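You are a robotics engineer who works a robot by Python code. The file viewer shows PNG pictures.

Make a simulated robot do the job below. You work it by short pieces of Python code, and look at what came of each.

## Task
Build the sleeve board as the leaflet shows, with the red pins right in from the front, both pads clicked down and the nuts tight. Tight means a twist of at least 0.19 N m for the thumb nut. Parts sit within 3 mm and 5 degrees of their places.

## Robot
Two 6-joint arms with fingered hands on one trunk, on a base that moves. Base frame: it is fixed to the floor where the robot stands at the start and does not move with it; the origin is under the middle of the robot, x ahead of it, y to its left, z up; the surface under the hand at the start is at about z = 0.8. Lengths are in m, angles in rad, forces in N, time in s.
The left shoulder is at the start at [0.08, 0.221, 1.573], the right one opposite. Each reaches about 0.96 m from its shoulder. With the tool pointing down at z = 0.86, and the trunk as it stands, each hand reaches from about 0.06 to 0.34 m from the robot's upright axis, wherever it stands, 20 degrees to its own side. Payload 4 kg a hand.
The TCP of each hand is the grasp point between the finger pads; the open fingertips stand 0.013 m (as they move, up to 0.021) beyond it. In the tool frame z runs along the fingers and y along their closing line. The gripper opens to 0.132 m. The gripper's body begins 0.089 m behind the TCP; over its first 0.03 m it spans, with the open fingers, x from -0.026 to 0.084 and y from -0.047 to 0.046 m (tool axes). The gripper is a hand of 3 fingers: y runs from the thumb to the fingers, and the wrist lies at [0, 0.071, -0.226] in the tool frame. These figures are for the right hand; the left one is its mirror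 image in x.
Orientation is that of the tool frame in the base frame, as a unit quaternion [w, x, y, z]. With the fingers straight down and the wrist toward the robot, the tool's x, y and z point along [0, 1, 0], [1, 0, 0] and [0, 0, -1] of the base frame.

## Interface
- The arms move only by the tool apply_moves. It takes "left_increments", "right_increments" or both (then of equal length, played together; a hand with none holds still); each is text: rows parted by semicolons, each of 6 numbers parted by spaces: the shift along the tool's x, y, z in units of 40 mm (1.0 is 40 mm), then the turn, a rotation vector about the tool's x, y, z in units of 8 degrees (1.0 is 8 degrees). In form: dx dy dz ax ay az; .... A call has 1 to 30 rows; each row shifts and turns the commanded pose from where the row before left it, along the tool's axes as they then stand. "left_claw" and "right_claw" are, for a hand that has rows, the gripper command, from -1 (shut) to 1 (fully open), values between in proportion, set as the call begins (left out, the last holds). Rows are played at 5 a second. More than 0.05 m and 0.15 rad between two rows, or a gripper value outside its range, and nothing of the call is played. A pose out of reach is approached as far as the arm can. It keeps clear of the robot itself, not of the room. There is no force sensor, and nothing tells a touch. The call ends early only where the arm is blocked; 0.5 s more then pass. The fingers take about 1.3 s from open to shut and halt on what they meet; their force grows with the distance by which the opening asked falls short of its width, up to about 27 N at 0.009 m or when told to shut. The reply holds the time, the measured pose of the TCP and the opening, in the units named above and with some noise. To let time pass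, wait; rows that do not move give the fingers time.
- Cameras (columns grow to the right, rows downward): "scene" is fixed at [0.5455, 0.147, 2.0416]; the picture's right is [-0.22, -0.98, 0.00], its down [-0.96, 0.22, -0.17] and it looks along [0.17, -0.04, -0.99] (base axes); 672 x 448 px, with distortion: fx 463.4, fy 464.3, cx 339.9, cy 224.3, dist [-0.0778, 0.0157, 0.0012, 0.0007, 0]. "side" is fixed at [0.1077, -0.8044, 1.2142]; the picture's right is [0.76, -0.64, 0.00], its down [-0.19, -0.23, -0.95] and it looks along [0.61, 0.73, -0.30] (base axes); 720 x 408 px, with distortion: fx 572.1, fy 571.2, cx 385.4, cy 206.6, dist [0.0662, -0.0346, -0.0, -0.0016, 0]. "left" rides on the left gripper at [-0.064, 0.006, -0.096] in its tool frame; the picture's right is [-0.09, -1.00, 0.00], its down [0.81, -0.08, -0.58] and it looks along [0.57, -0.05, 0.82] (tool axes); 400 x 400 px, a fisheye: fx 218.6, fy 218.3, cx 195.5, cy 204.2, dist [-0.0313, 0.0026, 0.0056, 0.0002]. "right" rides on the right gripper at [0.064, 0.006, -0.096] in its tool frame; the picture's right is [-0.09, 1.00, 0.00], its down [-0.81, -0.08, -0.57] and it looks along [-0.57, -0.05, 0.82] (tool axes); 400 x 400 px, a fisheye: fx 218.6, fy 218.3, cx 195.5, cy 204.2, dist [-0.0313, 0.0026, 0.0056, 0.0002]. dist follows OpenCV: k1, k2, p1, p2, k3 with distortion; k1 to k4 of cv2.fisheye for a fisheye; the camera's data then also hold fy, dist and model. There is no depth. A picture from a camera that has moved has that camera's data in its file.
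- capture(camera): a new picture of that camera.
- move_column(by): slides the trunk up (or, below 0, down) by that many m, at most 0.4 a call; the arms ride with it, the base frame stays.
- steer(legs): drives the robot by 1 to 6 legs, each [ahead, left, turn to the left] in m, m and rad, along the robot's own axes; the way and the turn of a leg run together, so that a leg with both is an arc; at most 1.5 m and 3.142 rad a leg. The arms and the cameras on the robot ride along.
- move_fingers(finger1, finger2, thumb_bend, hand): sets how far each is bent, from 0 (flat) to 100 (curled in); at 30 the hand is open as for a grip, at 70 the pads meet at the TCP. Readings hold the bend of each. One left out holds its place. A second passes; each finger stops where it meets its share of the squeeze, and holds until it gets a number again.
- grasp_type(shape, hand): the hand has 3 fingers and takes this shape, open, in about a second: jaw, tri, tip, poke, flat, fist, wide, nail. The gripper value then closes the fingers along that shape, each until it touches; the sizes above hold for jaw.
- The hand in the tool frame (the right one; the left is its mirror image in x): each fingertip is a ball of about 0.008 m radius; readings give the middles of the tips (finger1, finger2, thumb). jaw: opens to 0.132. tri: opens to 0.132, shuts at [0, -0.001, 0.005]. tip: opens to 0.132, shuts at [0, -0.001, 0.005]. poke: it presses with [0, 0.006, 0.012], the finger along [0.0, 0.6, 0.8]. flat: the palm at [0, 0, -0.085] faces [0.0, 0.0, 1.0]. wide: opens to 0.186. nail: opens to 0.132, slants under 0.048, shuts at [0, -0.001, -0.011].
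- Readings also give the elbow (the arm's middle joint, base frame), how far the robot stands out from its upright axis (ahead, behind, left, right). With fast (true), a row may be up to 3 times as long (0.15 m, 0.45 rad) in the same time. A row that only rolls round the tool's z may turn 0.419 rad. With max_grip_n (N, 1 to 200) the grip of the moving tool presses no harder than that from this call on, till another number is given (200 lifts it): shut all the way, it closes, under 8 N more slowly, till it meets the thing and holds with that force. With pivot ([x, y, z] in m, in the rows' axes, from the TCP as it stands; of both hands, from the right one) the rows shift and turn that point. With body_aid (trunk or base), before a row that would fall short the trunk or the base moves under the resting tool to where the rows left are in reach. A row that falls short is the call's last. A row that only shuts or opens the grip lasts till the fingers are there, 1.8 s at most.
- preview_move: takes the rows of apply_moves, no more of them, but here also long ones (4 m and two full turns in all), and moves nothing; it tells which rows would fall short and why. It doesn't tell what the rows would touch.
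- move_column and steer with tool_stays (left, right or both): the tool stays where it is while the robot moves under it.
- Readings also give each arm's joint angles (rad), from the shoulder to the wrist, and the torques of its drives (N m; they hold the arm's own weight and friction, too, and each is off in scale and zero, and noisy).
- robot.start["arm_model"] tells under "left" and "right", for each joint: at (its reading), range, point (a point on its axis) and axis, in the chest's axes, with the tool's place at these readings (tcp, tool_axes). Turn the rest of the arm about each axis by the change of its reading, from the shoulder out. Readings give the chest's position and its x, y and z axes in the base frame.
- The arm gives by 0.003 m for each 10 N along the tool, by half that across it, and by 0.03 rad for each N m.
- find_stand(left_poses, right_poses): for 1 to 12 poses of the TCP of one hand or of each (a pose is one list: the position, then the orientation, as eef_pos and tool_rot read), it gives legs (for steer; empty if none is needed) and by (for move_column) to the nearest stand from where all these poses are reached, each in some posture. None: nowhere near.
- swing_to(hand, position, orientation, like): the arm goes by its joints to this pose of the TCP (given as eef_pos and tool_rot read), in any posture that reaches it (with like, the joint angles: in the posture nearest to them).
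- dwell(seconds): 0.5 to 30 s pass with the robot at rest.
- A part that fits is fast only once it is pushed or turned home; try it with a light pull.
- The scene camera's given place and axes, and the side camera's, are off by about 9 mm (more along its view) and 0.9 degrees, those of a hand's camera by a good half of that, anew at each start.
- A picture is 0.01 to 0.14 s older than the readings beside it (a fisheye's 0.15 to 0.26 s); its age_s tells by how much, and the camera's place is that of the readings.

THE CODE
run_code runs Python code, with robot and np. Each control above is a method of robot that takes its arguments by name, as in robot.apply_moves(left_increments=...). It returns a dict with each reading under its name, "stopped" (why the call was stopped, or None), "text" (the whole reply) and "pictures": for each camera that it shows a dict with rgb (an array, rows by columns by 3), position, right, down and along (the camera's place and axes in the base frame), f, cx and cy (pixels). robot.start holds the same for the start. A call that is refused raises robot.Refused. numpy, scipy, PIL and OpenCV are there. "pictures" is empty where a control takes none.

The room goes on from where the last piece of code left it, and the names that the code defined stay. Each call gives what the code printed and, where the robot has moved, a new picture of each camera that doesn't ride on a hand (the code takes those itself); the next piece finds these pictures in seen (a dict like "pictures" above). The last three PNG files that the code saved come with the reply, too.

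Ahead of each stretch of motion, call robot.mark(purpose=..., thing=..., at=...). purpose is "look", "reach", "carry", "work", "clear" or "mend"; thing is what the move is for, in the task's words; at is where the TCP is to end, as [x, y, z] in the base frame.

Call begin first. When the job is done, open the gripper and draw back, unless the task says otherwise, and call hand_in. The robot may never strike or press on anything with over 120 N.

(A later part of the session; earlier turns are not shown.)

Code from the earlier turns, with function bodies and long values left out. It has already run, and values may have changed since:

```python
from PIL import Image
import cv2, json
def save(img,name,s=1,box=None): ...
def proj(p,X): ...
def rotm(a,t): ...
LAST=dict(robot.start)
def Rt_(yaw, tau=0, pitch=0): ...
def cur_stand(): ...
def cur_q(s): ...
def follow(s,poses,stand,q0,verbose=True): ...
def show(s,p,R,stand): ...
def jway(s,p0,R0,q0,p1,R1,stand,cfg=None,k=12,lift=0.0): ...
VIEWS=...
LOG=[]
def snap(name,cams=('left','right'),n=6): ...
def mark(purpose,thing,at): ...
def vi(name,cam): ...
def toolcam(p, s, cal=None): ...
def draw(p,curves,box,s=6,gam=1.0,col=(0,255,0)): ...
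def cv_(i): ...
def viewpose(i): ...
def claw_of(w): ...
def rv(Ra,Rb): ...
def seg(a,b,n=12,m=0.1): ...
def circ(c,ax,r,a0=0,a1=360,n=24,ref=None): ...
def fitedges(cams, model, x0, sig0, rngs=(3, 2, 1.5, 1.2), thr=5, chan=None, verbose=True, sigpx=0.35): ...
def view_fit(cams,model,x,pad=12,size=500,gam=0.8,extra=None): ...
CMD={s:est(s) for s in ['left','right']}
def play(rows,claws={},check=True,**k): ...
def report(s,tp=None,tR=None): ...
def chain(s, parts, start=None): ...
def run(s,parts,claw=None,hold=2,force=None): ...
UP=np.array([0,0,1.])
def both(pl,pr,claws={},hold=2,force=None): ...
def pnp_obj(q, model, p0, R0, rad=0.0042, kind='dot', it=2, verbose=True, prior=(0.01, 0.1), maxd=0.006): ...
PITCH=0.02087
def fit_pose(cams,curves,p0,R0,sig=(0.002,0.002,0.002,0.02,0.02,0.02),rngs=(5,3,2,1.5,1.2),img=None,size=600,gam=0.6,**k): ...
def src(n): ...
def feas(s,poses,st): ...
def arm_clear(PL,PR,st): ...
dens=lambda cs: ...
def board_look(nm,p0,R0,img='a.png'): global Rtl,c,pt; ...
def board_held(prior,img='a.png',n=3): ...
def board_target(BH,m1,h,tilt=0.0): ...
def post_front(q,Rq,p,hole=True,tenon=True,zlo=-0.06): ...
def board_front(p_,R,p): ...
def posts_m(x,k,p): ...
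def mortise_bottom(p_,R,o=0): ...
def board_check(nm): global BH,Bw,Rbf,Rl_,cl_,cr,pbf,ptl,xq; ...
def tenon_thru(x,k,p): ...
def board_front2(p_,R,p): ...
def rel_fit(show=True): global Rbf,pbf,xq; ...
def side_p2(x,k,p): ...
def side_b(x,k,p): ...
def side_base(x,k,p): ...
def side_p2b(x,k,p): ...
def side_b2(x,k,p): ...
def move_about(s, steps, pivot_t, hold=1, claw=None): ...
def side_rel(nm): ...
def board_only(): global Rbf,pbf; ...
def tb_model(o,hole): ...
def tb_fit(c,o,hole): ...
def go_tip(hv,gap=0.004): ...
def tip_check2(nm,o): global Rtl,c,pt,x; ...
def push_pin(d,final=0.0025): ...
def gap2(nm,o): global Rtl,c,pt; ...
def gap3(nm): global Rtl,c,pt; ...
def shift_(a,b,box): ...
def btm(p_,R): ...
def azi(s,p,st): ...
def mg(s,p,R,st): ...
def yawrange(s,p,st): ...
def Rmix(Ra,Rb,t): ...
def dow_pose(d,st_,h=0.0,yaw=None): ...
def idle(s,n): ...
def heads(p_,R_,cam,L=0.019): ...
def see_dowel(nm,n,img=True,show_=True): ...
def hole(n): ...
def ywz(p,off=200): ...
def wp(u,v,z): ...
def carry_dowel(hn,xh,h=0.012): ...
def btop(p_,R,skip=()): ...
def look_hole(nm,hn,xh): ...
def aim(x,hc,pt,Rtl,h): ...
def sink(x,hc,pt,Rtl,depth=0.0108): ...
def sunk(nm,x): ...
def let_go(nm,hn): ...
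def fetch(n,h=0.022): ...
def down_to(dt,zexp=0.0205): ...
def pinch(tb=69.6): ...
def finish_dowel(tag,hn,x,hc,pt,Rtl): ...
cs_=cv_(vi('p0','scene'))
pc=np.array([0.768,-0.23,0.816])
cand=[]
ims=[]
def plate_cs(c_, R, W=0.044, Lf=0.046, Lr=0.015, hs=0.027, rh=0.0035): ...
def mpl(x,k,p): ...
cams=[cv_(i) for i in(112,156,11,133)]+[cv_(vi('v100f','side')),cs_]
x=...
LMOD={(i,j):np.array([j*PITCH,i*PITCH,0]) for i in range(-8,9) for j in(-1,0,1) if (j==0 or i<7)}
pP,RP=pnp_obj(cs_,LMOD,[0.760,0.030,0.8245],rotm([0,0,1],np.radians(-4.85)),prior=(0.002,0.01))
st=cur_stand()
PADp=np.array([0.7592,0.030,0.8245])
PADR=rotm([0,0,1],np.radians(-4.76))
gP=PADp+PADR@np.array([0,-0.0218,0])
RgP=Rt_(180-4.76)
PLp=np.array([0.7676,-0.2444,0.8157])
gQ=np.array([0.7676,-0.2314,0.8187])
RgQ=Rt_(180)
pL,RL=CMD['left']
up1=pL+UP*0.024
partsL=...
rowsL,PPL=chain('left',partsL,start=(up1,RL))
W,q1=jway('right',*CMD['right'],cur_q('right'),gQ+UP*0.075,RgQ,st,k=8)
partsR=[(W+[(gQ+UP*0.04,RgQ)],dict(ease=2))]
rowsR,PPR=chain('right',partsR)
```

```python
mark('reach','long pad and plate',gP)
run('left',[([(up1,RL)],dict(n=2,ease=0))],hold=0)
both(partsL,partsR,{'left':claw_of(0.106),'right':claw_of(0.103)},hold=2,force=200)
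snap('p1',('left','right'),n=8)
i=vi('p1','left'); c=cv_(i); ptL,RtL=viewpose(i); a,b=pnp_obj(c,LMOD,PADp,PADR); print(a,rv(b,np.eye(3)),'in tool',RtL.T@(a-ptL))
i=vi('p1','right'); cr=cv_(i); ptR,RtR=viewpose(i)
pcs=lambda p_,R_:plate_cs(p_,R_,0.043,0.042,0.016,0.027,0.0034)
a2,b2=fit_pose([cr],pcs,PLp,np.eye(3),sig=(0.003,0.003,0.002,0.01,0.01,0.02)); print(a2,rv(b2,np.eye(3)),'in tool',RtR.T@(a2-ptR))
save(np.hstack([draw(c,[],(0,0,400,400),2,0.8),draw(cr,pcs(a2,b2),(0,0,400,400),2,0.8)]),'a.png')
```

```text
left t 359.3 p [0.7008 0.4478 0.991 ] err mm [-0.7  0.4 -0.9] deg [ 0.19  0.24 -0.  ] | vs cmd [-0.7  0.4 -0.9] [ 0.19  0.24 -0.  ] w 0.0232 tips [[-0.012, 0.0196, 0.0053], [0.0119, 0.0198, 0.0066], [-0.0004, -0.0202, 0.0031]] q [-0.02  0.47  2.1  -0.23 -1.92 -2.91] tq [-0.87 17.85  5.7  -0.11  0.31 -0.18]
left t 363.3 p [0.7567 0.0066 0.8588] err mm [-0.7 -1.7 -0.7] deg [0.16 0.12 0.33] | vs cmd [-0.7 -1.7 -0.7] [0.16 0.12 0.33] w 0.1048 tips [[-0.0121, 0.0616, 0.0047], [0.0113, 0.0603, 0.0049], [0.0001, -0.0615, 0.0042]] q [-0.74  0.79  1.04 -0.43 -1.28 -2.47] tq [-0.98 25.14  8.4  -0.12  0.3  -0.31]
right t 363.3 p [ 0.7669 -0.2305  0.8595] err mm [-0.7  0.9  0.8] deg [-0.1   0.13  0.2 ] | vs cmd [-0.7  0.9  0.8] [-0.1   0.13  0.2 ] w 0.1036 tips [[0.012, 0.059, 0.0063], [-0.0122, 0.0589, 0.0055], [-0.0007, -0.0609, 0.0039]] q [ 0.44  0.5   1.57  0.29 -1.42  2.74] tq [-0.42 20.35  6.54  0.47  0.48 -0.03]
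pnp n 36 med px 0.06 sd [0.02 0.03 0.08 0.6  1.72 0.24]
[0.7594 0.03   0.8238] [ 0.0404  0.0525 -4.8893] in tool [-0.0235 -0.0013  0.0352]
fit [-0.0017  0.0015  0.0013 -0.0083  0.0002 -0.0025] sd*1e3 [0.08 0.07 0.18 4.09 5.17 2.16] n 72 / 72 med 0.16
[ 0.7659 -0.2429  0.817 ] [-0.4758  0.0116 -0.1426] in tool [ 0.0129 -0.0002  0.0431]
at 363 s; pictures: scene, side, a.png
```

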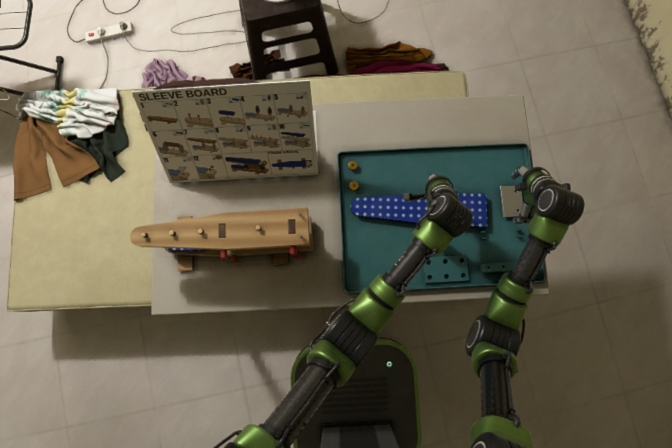

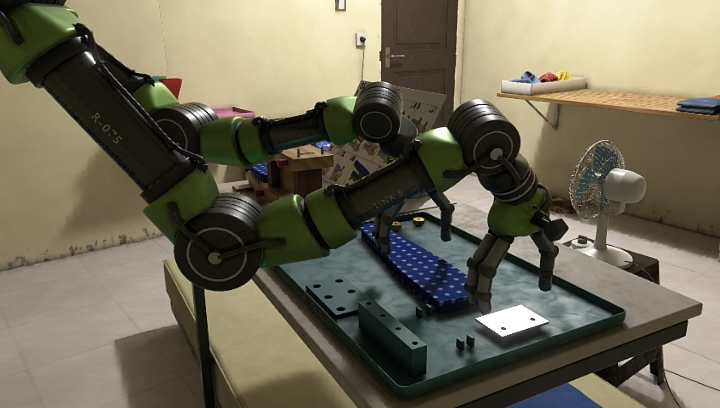

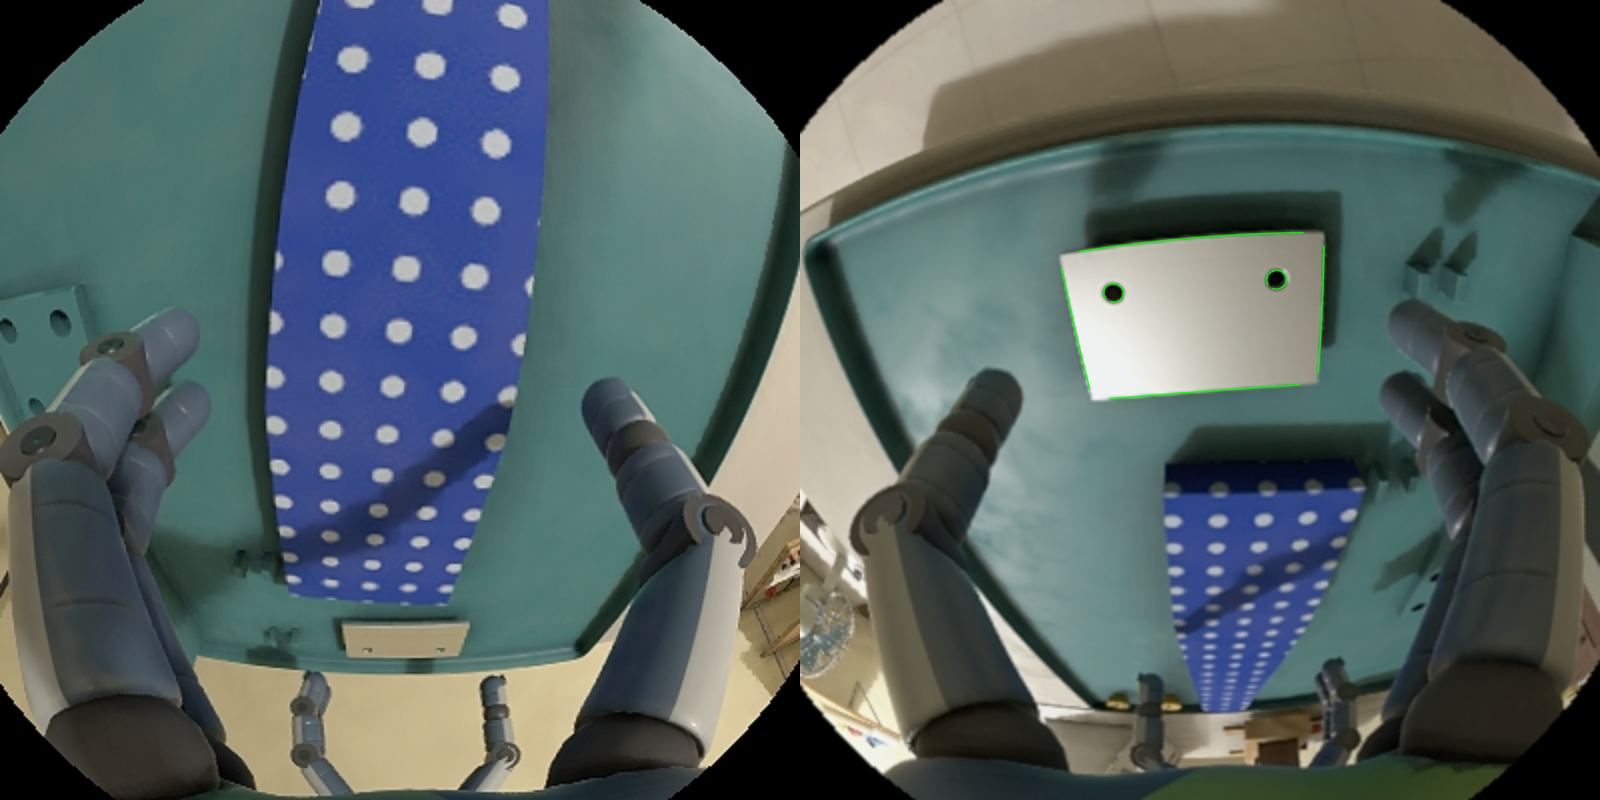

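```python
for l in LOG:
    for s in('left','right'):
        if 0.07<l.get(s+'_grip_width',0)<0.092: print(l['clock'],s,l[s+'_grip_width'],np.array(l[s+'_fingertips'])[:,2])
pL,RL=CMD['left']; pR,RR=CMD['right']
tL=pL+RL@np.array([-0.0012,-0.0008,0.0400]); tR=pR+RR@np.array([0.0,0.0007,0.0398])
both([([(tL,RL)],dict(n=4,ease=1))],[([(tR,RR)],dict(n=4,ease=1))],hold=2)
snap('p2',('left','right','side'),n=8)
i=vi('p2','left'); c=cv_(i); ptL,RtL=viewpose(i); a,b=pnp_obj(c,LMOD,PADp,PADR); print(a,rv(b,np.eye(3)),'in tool',RtL.T@(a-ptL))
i=vi('p2','right'); cr=cv_(i); ptR,RtR=viewpose(i)
a2,b2=fit_pose([cr],pcs,a2,np.eye(3),sig=(0.003,0.003,0.002,0.01,0.01,0.02)); print(a2,rv(b2,np.eye(3)),'in tool',RtR.T@(a2-ptR))
save(draw(cr,pcs(a2,b2),(60,100,360,280),5,0.8),'a.png')
save(np.vstack([draw(c,[],(140,290,270,340),12,0.8),draw(VIEWS[vi('p2','side')]['pic'],[],(450,280,580,350),12,0.8)]),'b.png')
```

```text
112.5 right 0.0716 [0.0053 0.005  0.0047]
118.1 right 0.0747 [0.0052 0.0048 0.004 ]
187.9 left 0.0731 [0.0053 0.0043 0.004 ]
192.7 left 0.0731 [0.0053 0.0043 0.004 ]
195.8 left 0.0731 [0.0053 0.0043 0.004 ]
233.3 left 0.0846 [0.0045 0.0052 0.0036]
234.6 left 0.084 [0.0045 0.0052 0.0036]
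238.0 left 0.0839 [0.0045 0.0052 0.0036]
241.3 left 0.0839 [0.0045 0.0052 0.0036]
243.1 left 0.0839 [0.0045 0.0052 0.0036]
244.4 left 0.0839 [0.0045 0.0052 0.0036]
245.7 left 0.0839 [0.0045 0.0052 0.0036]
246.9 left 0.0839 [0.0045 0.0052 0.0036]
248.6 left 0.0834 [0.0045 0.0052 0.0036]
250.1 left 0.0834 [0.0045 0.0052 0.0036]
251.4 left 0.0834 [0.0045 0.0052 0.0036]
252.9 left 0.0834 [0.0045 0.0052 0.0036]
254.8 left 0.083 [0.0045 0.0052 0.0036]
255.5 left 0.0828 [0.0045 0.0052 0.0036]
left t 364.5 p [0.7586 0.0093 0.8198] err mm [ 0.4 -0.1  0.3] deg [0.14 0.18 0.29] | vs cmd [ 0.4 -0.1  0.3] [0.14 0.18 0.29] w 0.1048 tips [[-0.0121, 0.0616, 0.0047], [0.0113, 0.0603, 0.0049], [0.0001, -0.0615, 0.0042]] q [-0.73  0.78  0.95 -0.44 -1.18 -2.43] tq [-0.21 24.64  8.31 -0.3   0.51 -0.18]
right t 364.5 p [ 0.7664 -0.2305  0.8203] err mm [-0.5  0.9  1.4] deg [-0.06  0.2   0.22] | vs cmd [-0.5  0.9  1.4] [-0.06  0.2   0.22] w 0.1036 tips [[0.012, 0.059, 0.0063], [-0.0122, 0.0589, 0.0055], [-0.0007, -0.0609, 0.0039]] q [ 0.44  0.46  1.5   0.29 -1.33  2.71] tq [-0.44 20.12  6.32  0.56  0.63 -0.09]
pnp n 35 med px 0.06 sd [0.01 0.03 0.06 0.47 1.27 0.2 ]
[0.76   0.0295 0.8232] [-0.0737  0.0168 -4.9533] in tool [-0.0204  0.0003 -0.003 ]
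fit [ 0.0001 -0.0004 -0.0028 -0.0081 -0.0004 -0.0035] sd*1e3 [0.08 0.06 0.11 2.79 3.72 1.84] n 72 / 72 med 0.21
[ 0.766  -0.2433  0.8142] [-0.462  -0.0255 -0.2003] in tool [0.0134 0.0001 0.0054]
at 365 s; pictures: scene, side, a.png, b.png
```

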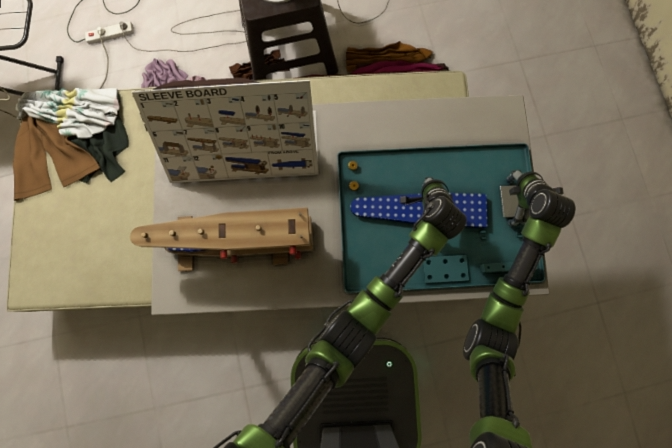

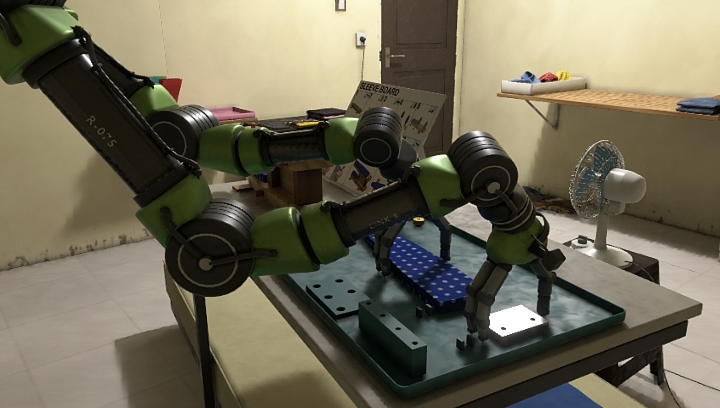

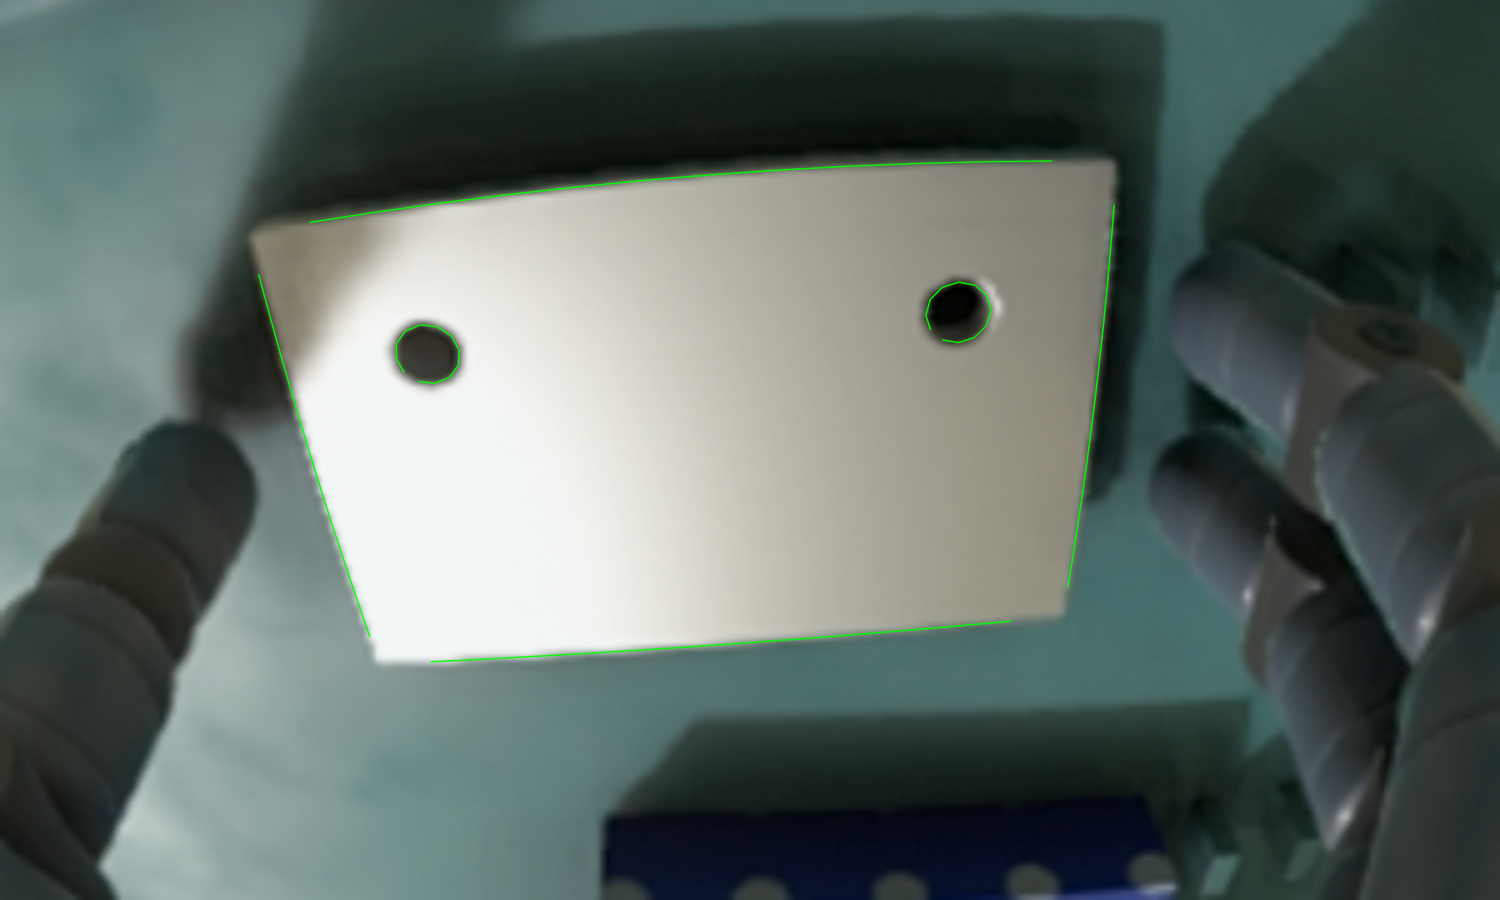

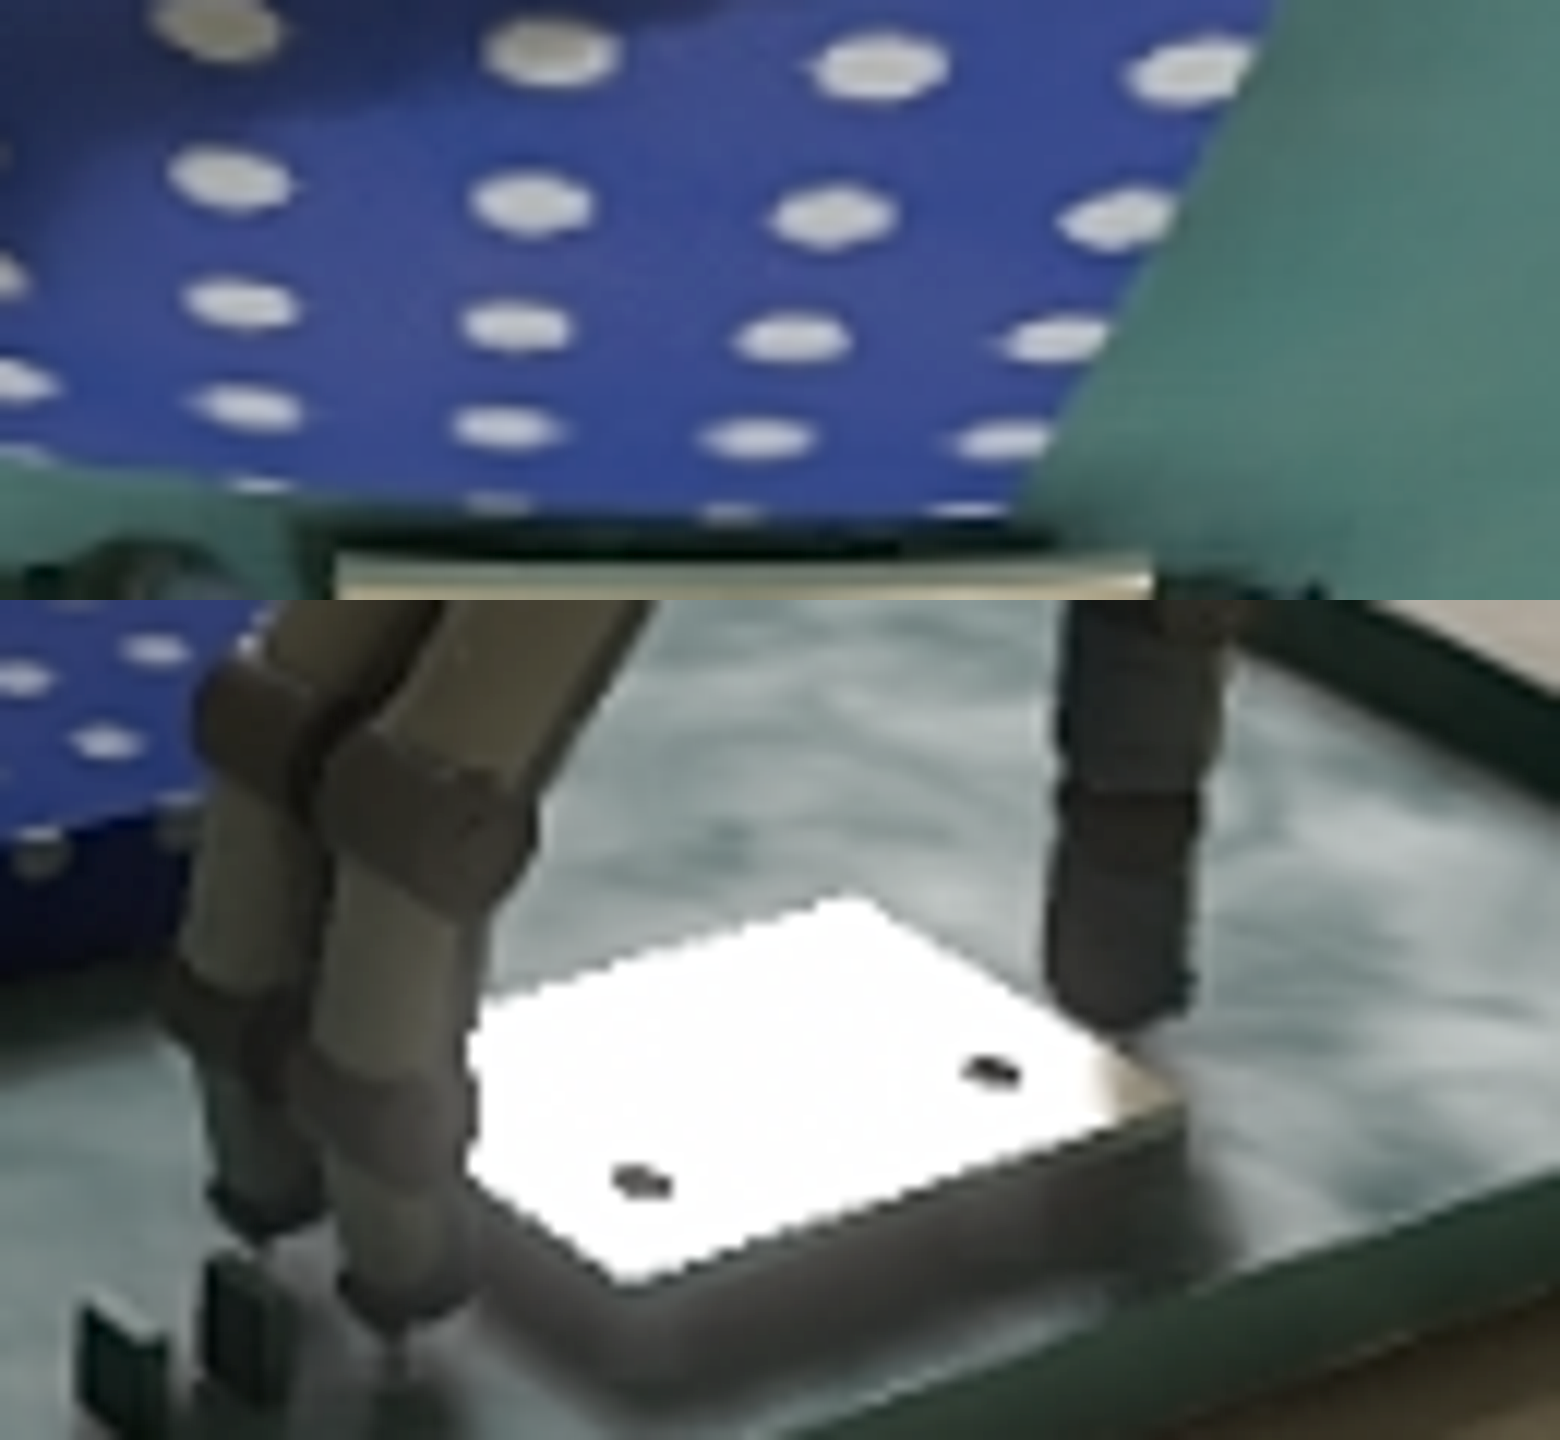

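```python
snap('p2b',('left','right','side'),n=10)
c=cv_(vi('p2b','left')); sd=cv_(vi('p2b','side')); i=vi('p2b','right'); cr=cv_(i); ptR,RtR=viewpose(i)
a2,b2=fit_pose([cr],pcs,a2,np.eye(3),sig=(0.003,0.003,0.002,0.01,0.01,0.02)); print(a2,rv(b2,np.eye(3)),'in tool',RtR.T@(a2-ptR))
i=vi('p2b','left'); ptL,RtL=viewpose(i); a,b=pnp_obj(c,LMOD,PADp,PADR); print(a,rv(b,np.eye(3)),'in tool',RtL.T@(a-ptL))
tips=np.array(LAST['right_fingertips'])
def balls(cam,pt,Rt,d=np.zeros(3),arc=(0,360)):
    out=[]
    for t in tips:
        b_=pt+Rt@t+d; out.append(circ(b_,cam['position']-b_,0.008,arc[0],arc[1],16,ref=-UP))
    return out
res=[]
for cam,box,s_ in((c,(130,320,280,380),10),(sd,(450,290,575,350),12)):
    mp=lambda x,k,p:pcs(a2+x,b2); xp=fitedges([cam],mp,[0,0,0],[0.002,1e-5,0.002],rngs=(2,1.5,1.2))
    mb=lambda x,k,p:balls(p,ptR,RtR,x,(-100,100)); xb=fitedges([cam],mb,[0,0,0],[0.002,1e-5,0.002],rngs=(2,1.5,1.2),thr=2)
    res.append(draw(cam,mp(xp,0,cam)+mb(xb,0,cam),box,s_,0.6))
save(np.vstack(res),'a.png')
```

```text
fit [-0.      0.     -0.     -0.0078 -0.0005 -0.0034] sd*1e3 [0.08 0.06 0.11 2.79 3.71 1.84] n 72 / 72 med 0.20
[ 0.766  -0.2433  0.8142] [-0.4479 -0.0297 -0.1971] in tool [0.0134 0.0001 0.0055]
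pnp n 35 med px 0.06 sd [0.01 0.03 0.06 0.47 1.27 0.21]
[0.76   0.0295 0.8232] [-0.074   0.0151 -4.9526] in tool [-0.0204  0.0003 -0.003 ]
fit [ 0.0014 -0.      0.002 ] sd*1e3 [0.11 0.01 0.09] n 72 / 72 med 0.19
fit [ 0.0002 -0.      0.0012] sd*1e3 [0.12 0.01 0.14] n 44 / 48 med 0.23
fit [ 0.0026 -0.      0.0009] sd*1e3 [0.19 0.01 0.11] n 65 / 72 med 0.14
fit [ 0.0004  0.     -0.0002] sd*1e3 [0.17 0.01 0.19] n 47 / 48 med 0.48
at 365 s; pictures: a.png
```

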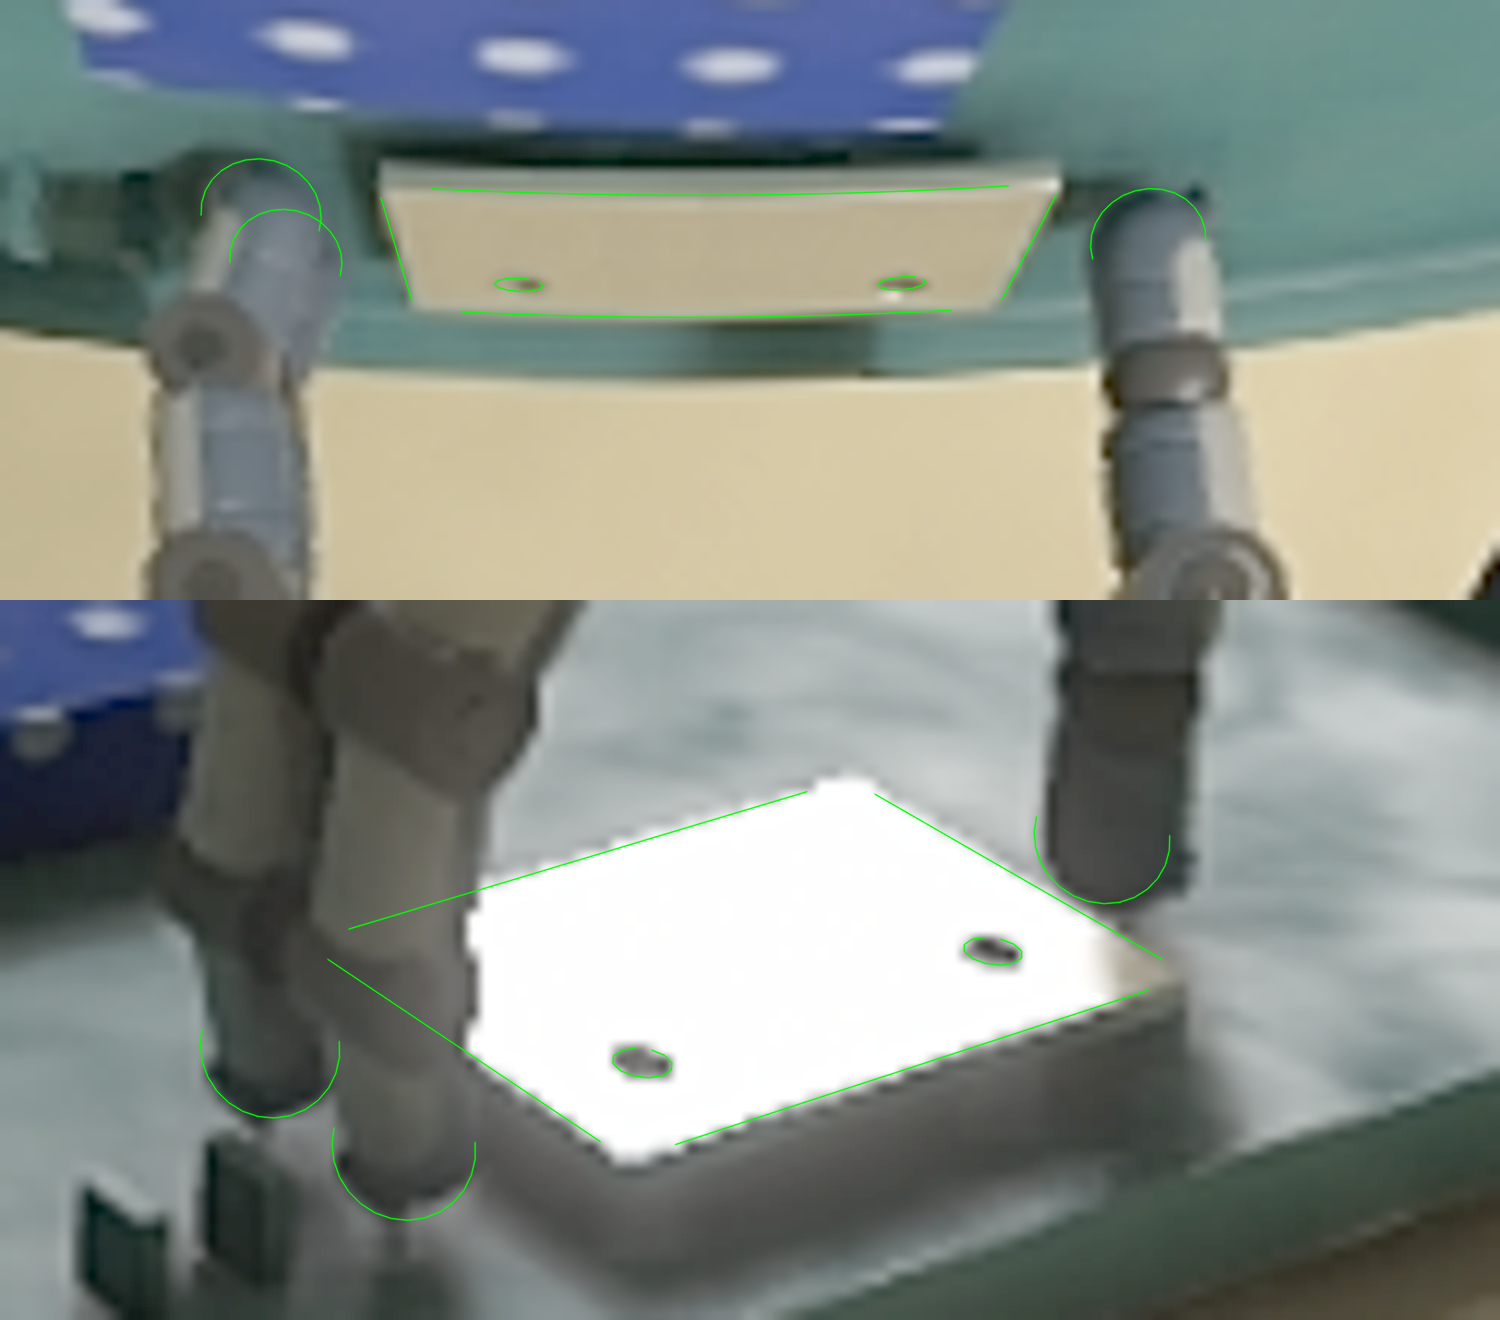

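```python
pL,RL=CMD['left']; pR,RR=CMD['right']
tL=pL+RL@np.array([0.0012,0.0006,0.0016]); tR=pR+RR@np.array([0.0,0.0003,0.0021])
both([([(tL,RL)],dict(n=1,ease=0))],[([(tR,RR)],dict(n=1,ease=0))],hold=1)
snap('p2c',('right',),n=6); i=vi('p2c','right'); cr=cv_(i); ptR,RtR=viewpose(i)
a2,b2=fit_pose([cr],pcs,a2,np.eye(3),sig=(0.003,0.003,0.002,0.01,0.01,0.02)); qt=RtR.T@(a2-ptR); print('in tool',qt)
if 0.002<qt[2]<0.0044:
    play({'left':np.zeros((4,6)),'right':np.zeros((4,6))},{'left':claw_of(0.071),'right':claw_of(0.073)}); report('left'); report('right')
    snap('p3',('left','right'),n=8)
    qL=toolcam(VIEWS[vi('p3','left')]['pic'],'left'); qR=toolcam(VIEWS[vi('p3','right')]['pic'],'right')
    pPt,RPt=pnp_obj(qL,LMOD,np.array([-0.0218,0,-0.0046]),Rt_(180).T); print('pad in tool',pPt,rv(Rt_(180)@RPt,np.eye(3)))
    pQt,RQt=fit_pose([qR],pcs,qt,Rt_(180).T,sig=(0.003,0.003,0.002,0.03,0.03,0.03)); print('plate in tool',pQt,rv(Rt_(180)@RQt,np.eye(3)))
    save(draw(qR,pcs(pQt,RQt),(60,100,360,280),5,0.8),'a.png'); save(draw(qL,[],(130,320,280,380),10,0.6),'b.png')
```

```text
left t 365.4 p [0.7577 0.0096 0.8183] err mm [0.2 1.3 0.4] deg [0.19 0.11 0.34] | vs cmd [0.2 1.3 0.4] [0.19 0.11 0.34] w 0.1048 tips [[-0.0121, 0.0616, 0.0047], [0.0113, 0.0603, 0.0049], [0.0001, -0.0615, 0.0042]] q [-0.74  0.78  0.95 -0.44 -1.18 -2.43] tq [-0.93 25.17  8.18 -0.3   0.38 -0.19]
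right t 365.4 p [ 0.7671 -0.2309  0.8185] err mm [0.5 0.5 1.7] deg [-0.08  0.17  0.16] | vs cmd [0.5 0.5 1.7] [-0.08  0.17  0.16] w 0.1041 tips [[0.012, 0.059, 0.0063], [-0.0122, 0.0589, 0.0055], [-0.0007, -0.0609, 0.0039]] q [ 0.44  0.46  1.5   0.29 -1.32  2.71] tq [ 0.45 20.55  5.97  0.6   0.5  -0.13]
fit [ 0.0006 -0.0013  0.0024 -0.0067 -0.0017 -0.0065] sd*1e3 [0.08 0.06 0.11 2.63 3.59 1.8 ] n 72 / 72 med 0.13
in tool [0.0139 0.0001 0.0019]
at 365 s; pictures: scene, side
```

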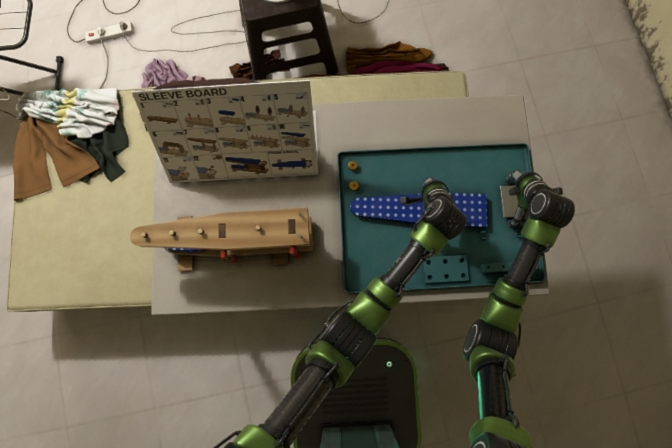

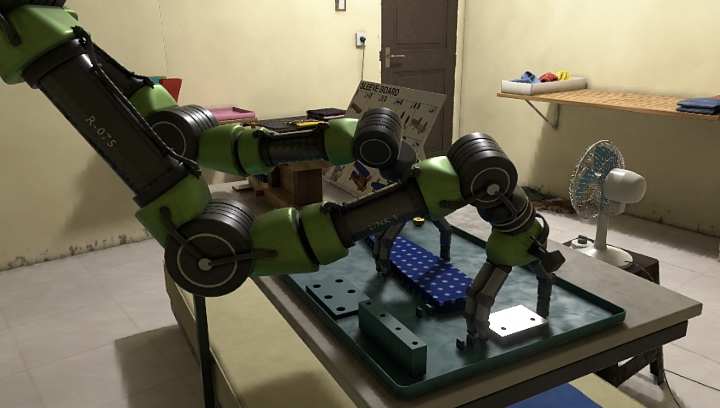

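```python
def level(nm):
    global a2,b2,ptR,RtR
    snap(nm,('left','right','side'),n=10)
    c=cv_(vi(nm,'left')); sd=cv_(vi(nm,'side')); i=vi(nm,'right'); cr=cv_(i); ptR,RtR=viewpose(i)
    a2,b2=fit_pose([cr],pcs,a2,np.eye(3),sig=(0.003,0.003,0.002,0.01,0.01,0.02),verbose=False); qt=RtR.T@(a2-ptR); print('in tool',qt)
    res=[]
    for cam,box,s_ in((c,(130,320,280,380),10),(sd,(450,290,575,350),12)):
        mp=lambda x,k,p:pcs(a2+x,b2); xp=fitedges([cam],mp,[0,0,0],[0.002,1e-5,0.002],rngs=(2,1.5,1.2),verbose=False)
        mb=lambda x,k,p:balls(p,ptR,RtR,x,(-100,100)); xb=fitedges([cam],mb,[0,0,0],[0.002,1e-5,0.002],rngs=(2,1.5,1.2),thr=2,verbose=False)
        print('plate top in tool z',qt[2]-(xp[2]-xb[2]),xp,xb)
        res.append(draw(cam,mp(xp,0,cam)+mb(xb,0,cam),box,s_,0.6))
    save(np.vstack(res),'a.png'); return qt
qt=level('p2d')
```

```text
in tool [0.0139 0.0001 0.0019]
plate top in tool z 0.00120884560644132 [ 0.0013  0.     -0.0008] [ 0.0003  0.     -0.0015]
plate top in tool z 0.001907666246803919 [ 0.0007 -0.     -0.0005] [-0.0011  0.     -0.0005]
at 365 s; pictures: a.png
```

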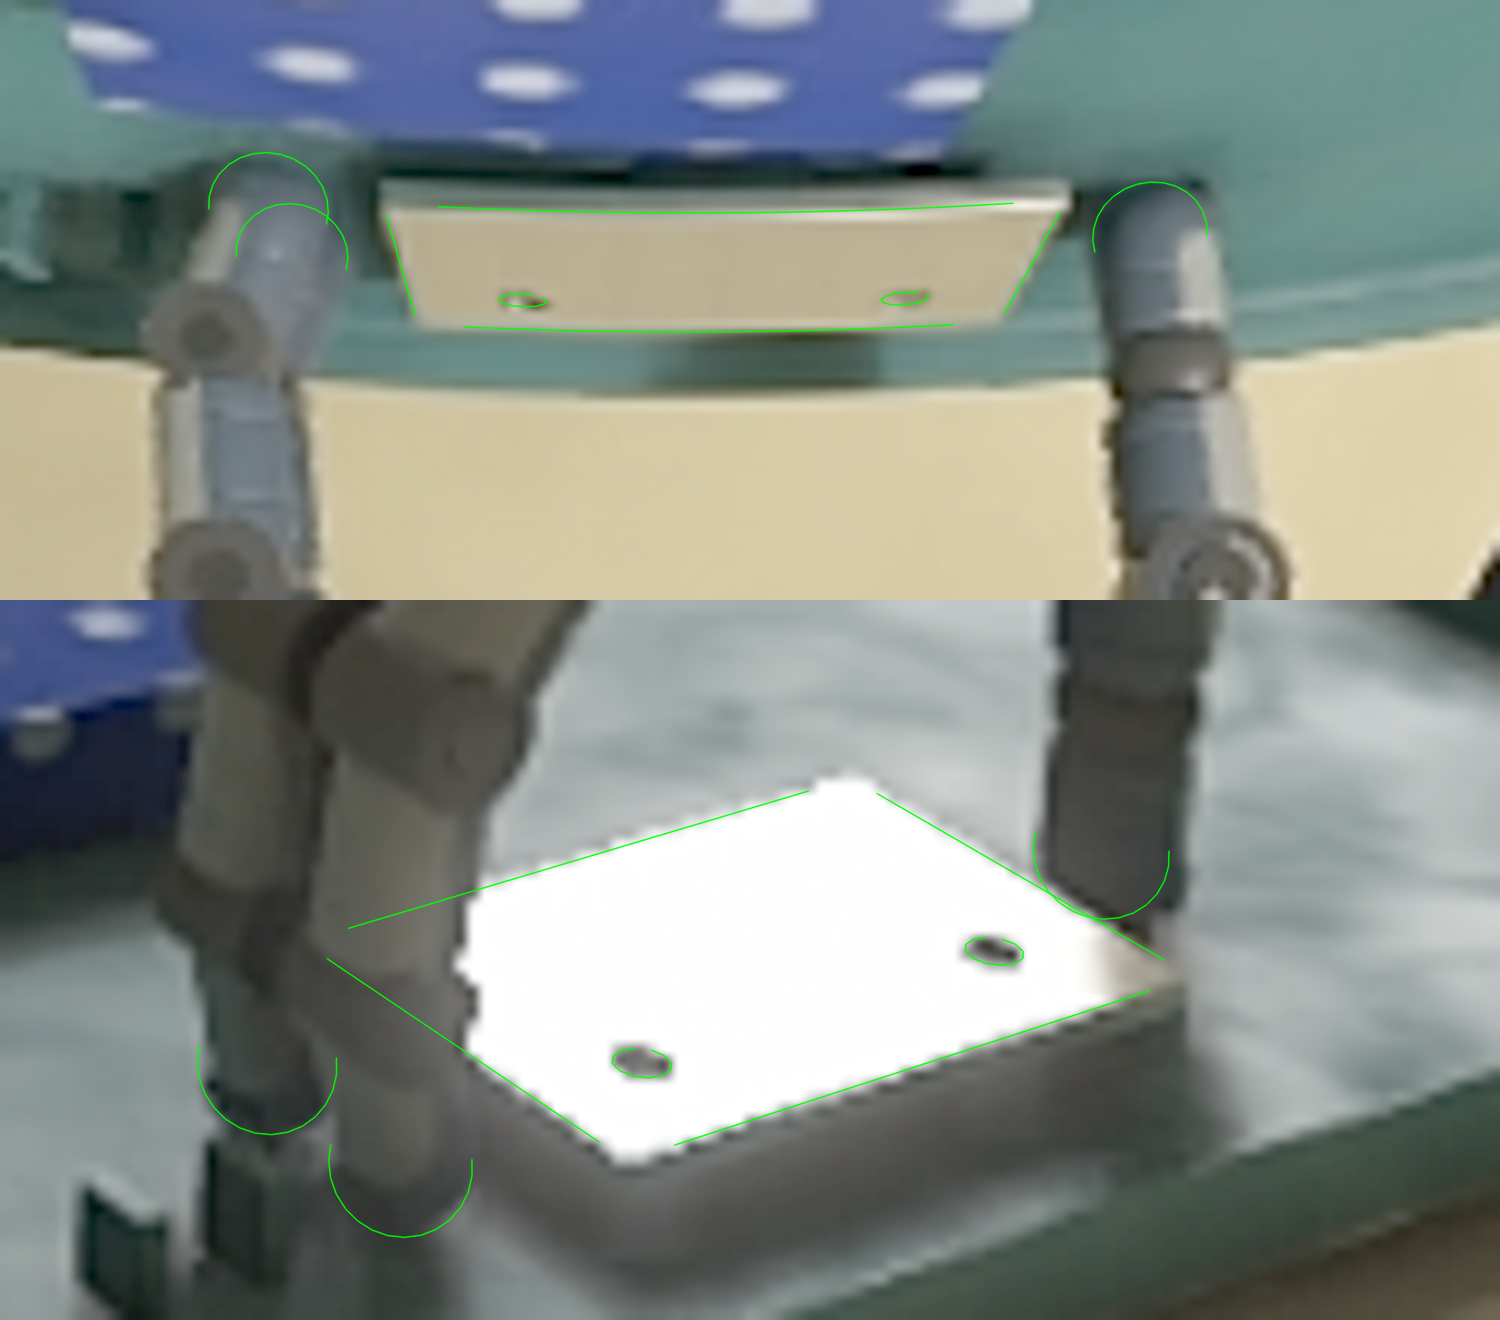

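```python
play({'left':np.zeros((4,6)),'right':np.zeros((4,6))},{'left':claw_of(0.071),'right':claw_of(0.073)}); report('left'); report('right')
def inhand(nm,img=True):
    global pPt,RPt,pQt,RQt
    snap(nm,('left','right'),n=8)
    qL=toolcam(VIEWS[vi(nm,'left')]['pic'],'left'); qR=toolcam(VIEWS[vi(nm,'right')]['pic'],'right')
    pPt,RPt=pnp_obj(qL,LMOD,pPt,RPt); print('pad in tool',pPt,rv(Rt_(180)@RPt,np.eye(3)))
    pQt,RQt=fit_pose([qR],pcs,pQt,RQt,sig=(0.003,0.003,0.002,0.04,0.04,0.04)); print('plate in tool',pQt,rv(Rt_(180)@RQt,np.eye(3)))
    if img: save(np.hstack([draw(qL,[],(0,0,400,400),2,0.8),draw(qR,pcs(pQt,RQt),(0,0,400,400),2,0.8)]),'a.png')
    return qL,qR
pPt,RPt=np.array([-0.0218,0,-0.0046]),Rt_(180).T; pQt,RQt=qt.copy(),Rt_(180).T
qL,qR=inhand('p3'); save(draw(qL,[],(130,320,280,380),10,0.6),'b.png')
```

```text
left t 367.0 p [0.7576 0.01   0.818 ]  | vs cmd [0.  1.7 0.1] [0.23 0.2  0.33] w 0.0766 tips [[-0.0124, 0.0466, 0.005], [0.0121, 0.0493, 0.0045], [-0.0007, -0.0465, 0.0046]] q [-0.74  0.78  0.95 -0.44 -1.18 -2.43] tq [-0.64 25.61  8.64 -0.3   0.56 -0.2 ]
right t 367.0 p [ 0.7669 -0.2312  0.8188]  | vs cmd [0.3 0.2 2. ] [-0.14  0.26  0.19] w 0.0796 tips [[0.0121, 0.0508, 0.005], [-0.0126, 0.049, 0.0048], [0.0, -0.0483, 0.0039]] q [ 0.44  0.46  1.5   0.29 -1.32  2.71] tq [-0.44 20.08  6.05  0.63  0.61 -0.03]
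pnp n 34 med px 0.06 sd [0.03 0.01 0.06 1.29 0.42 0.22]
pad in tool [-0.0204  0.0003 -0.0066] [-0.1148 -0.2682 -0.4116]
fit [-0.0018  0.001   0.0002 -0.0166 -0.0114 -0.0135] sd*1e3 [0.09 0.07 0.13 2.94 3.98 2.09] n 66 / 72 med 0.22
plate in tool [0.0129 0.0018 0.0016] [-0.9523 -0.651  -0.7721]
at 367 s; pictures: scene, side, a.png, b.png
```

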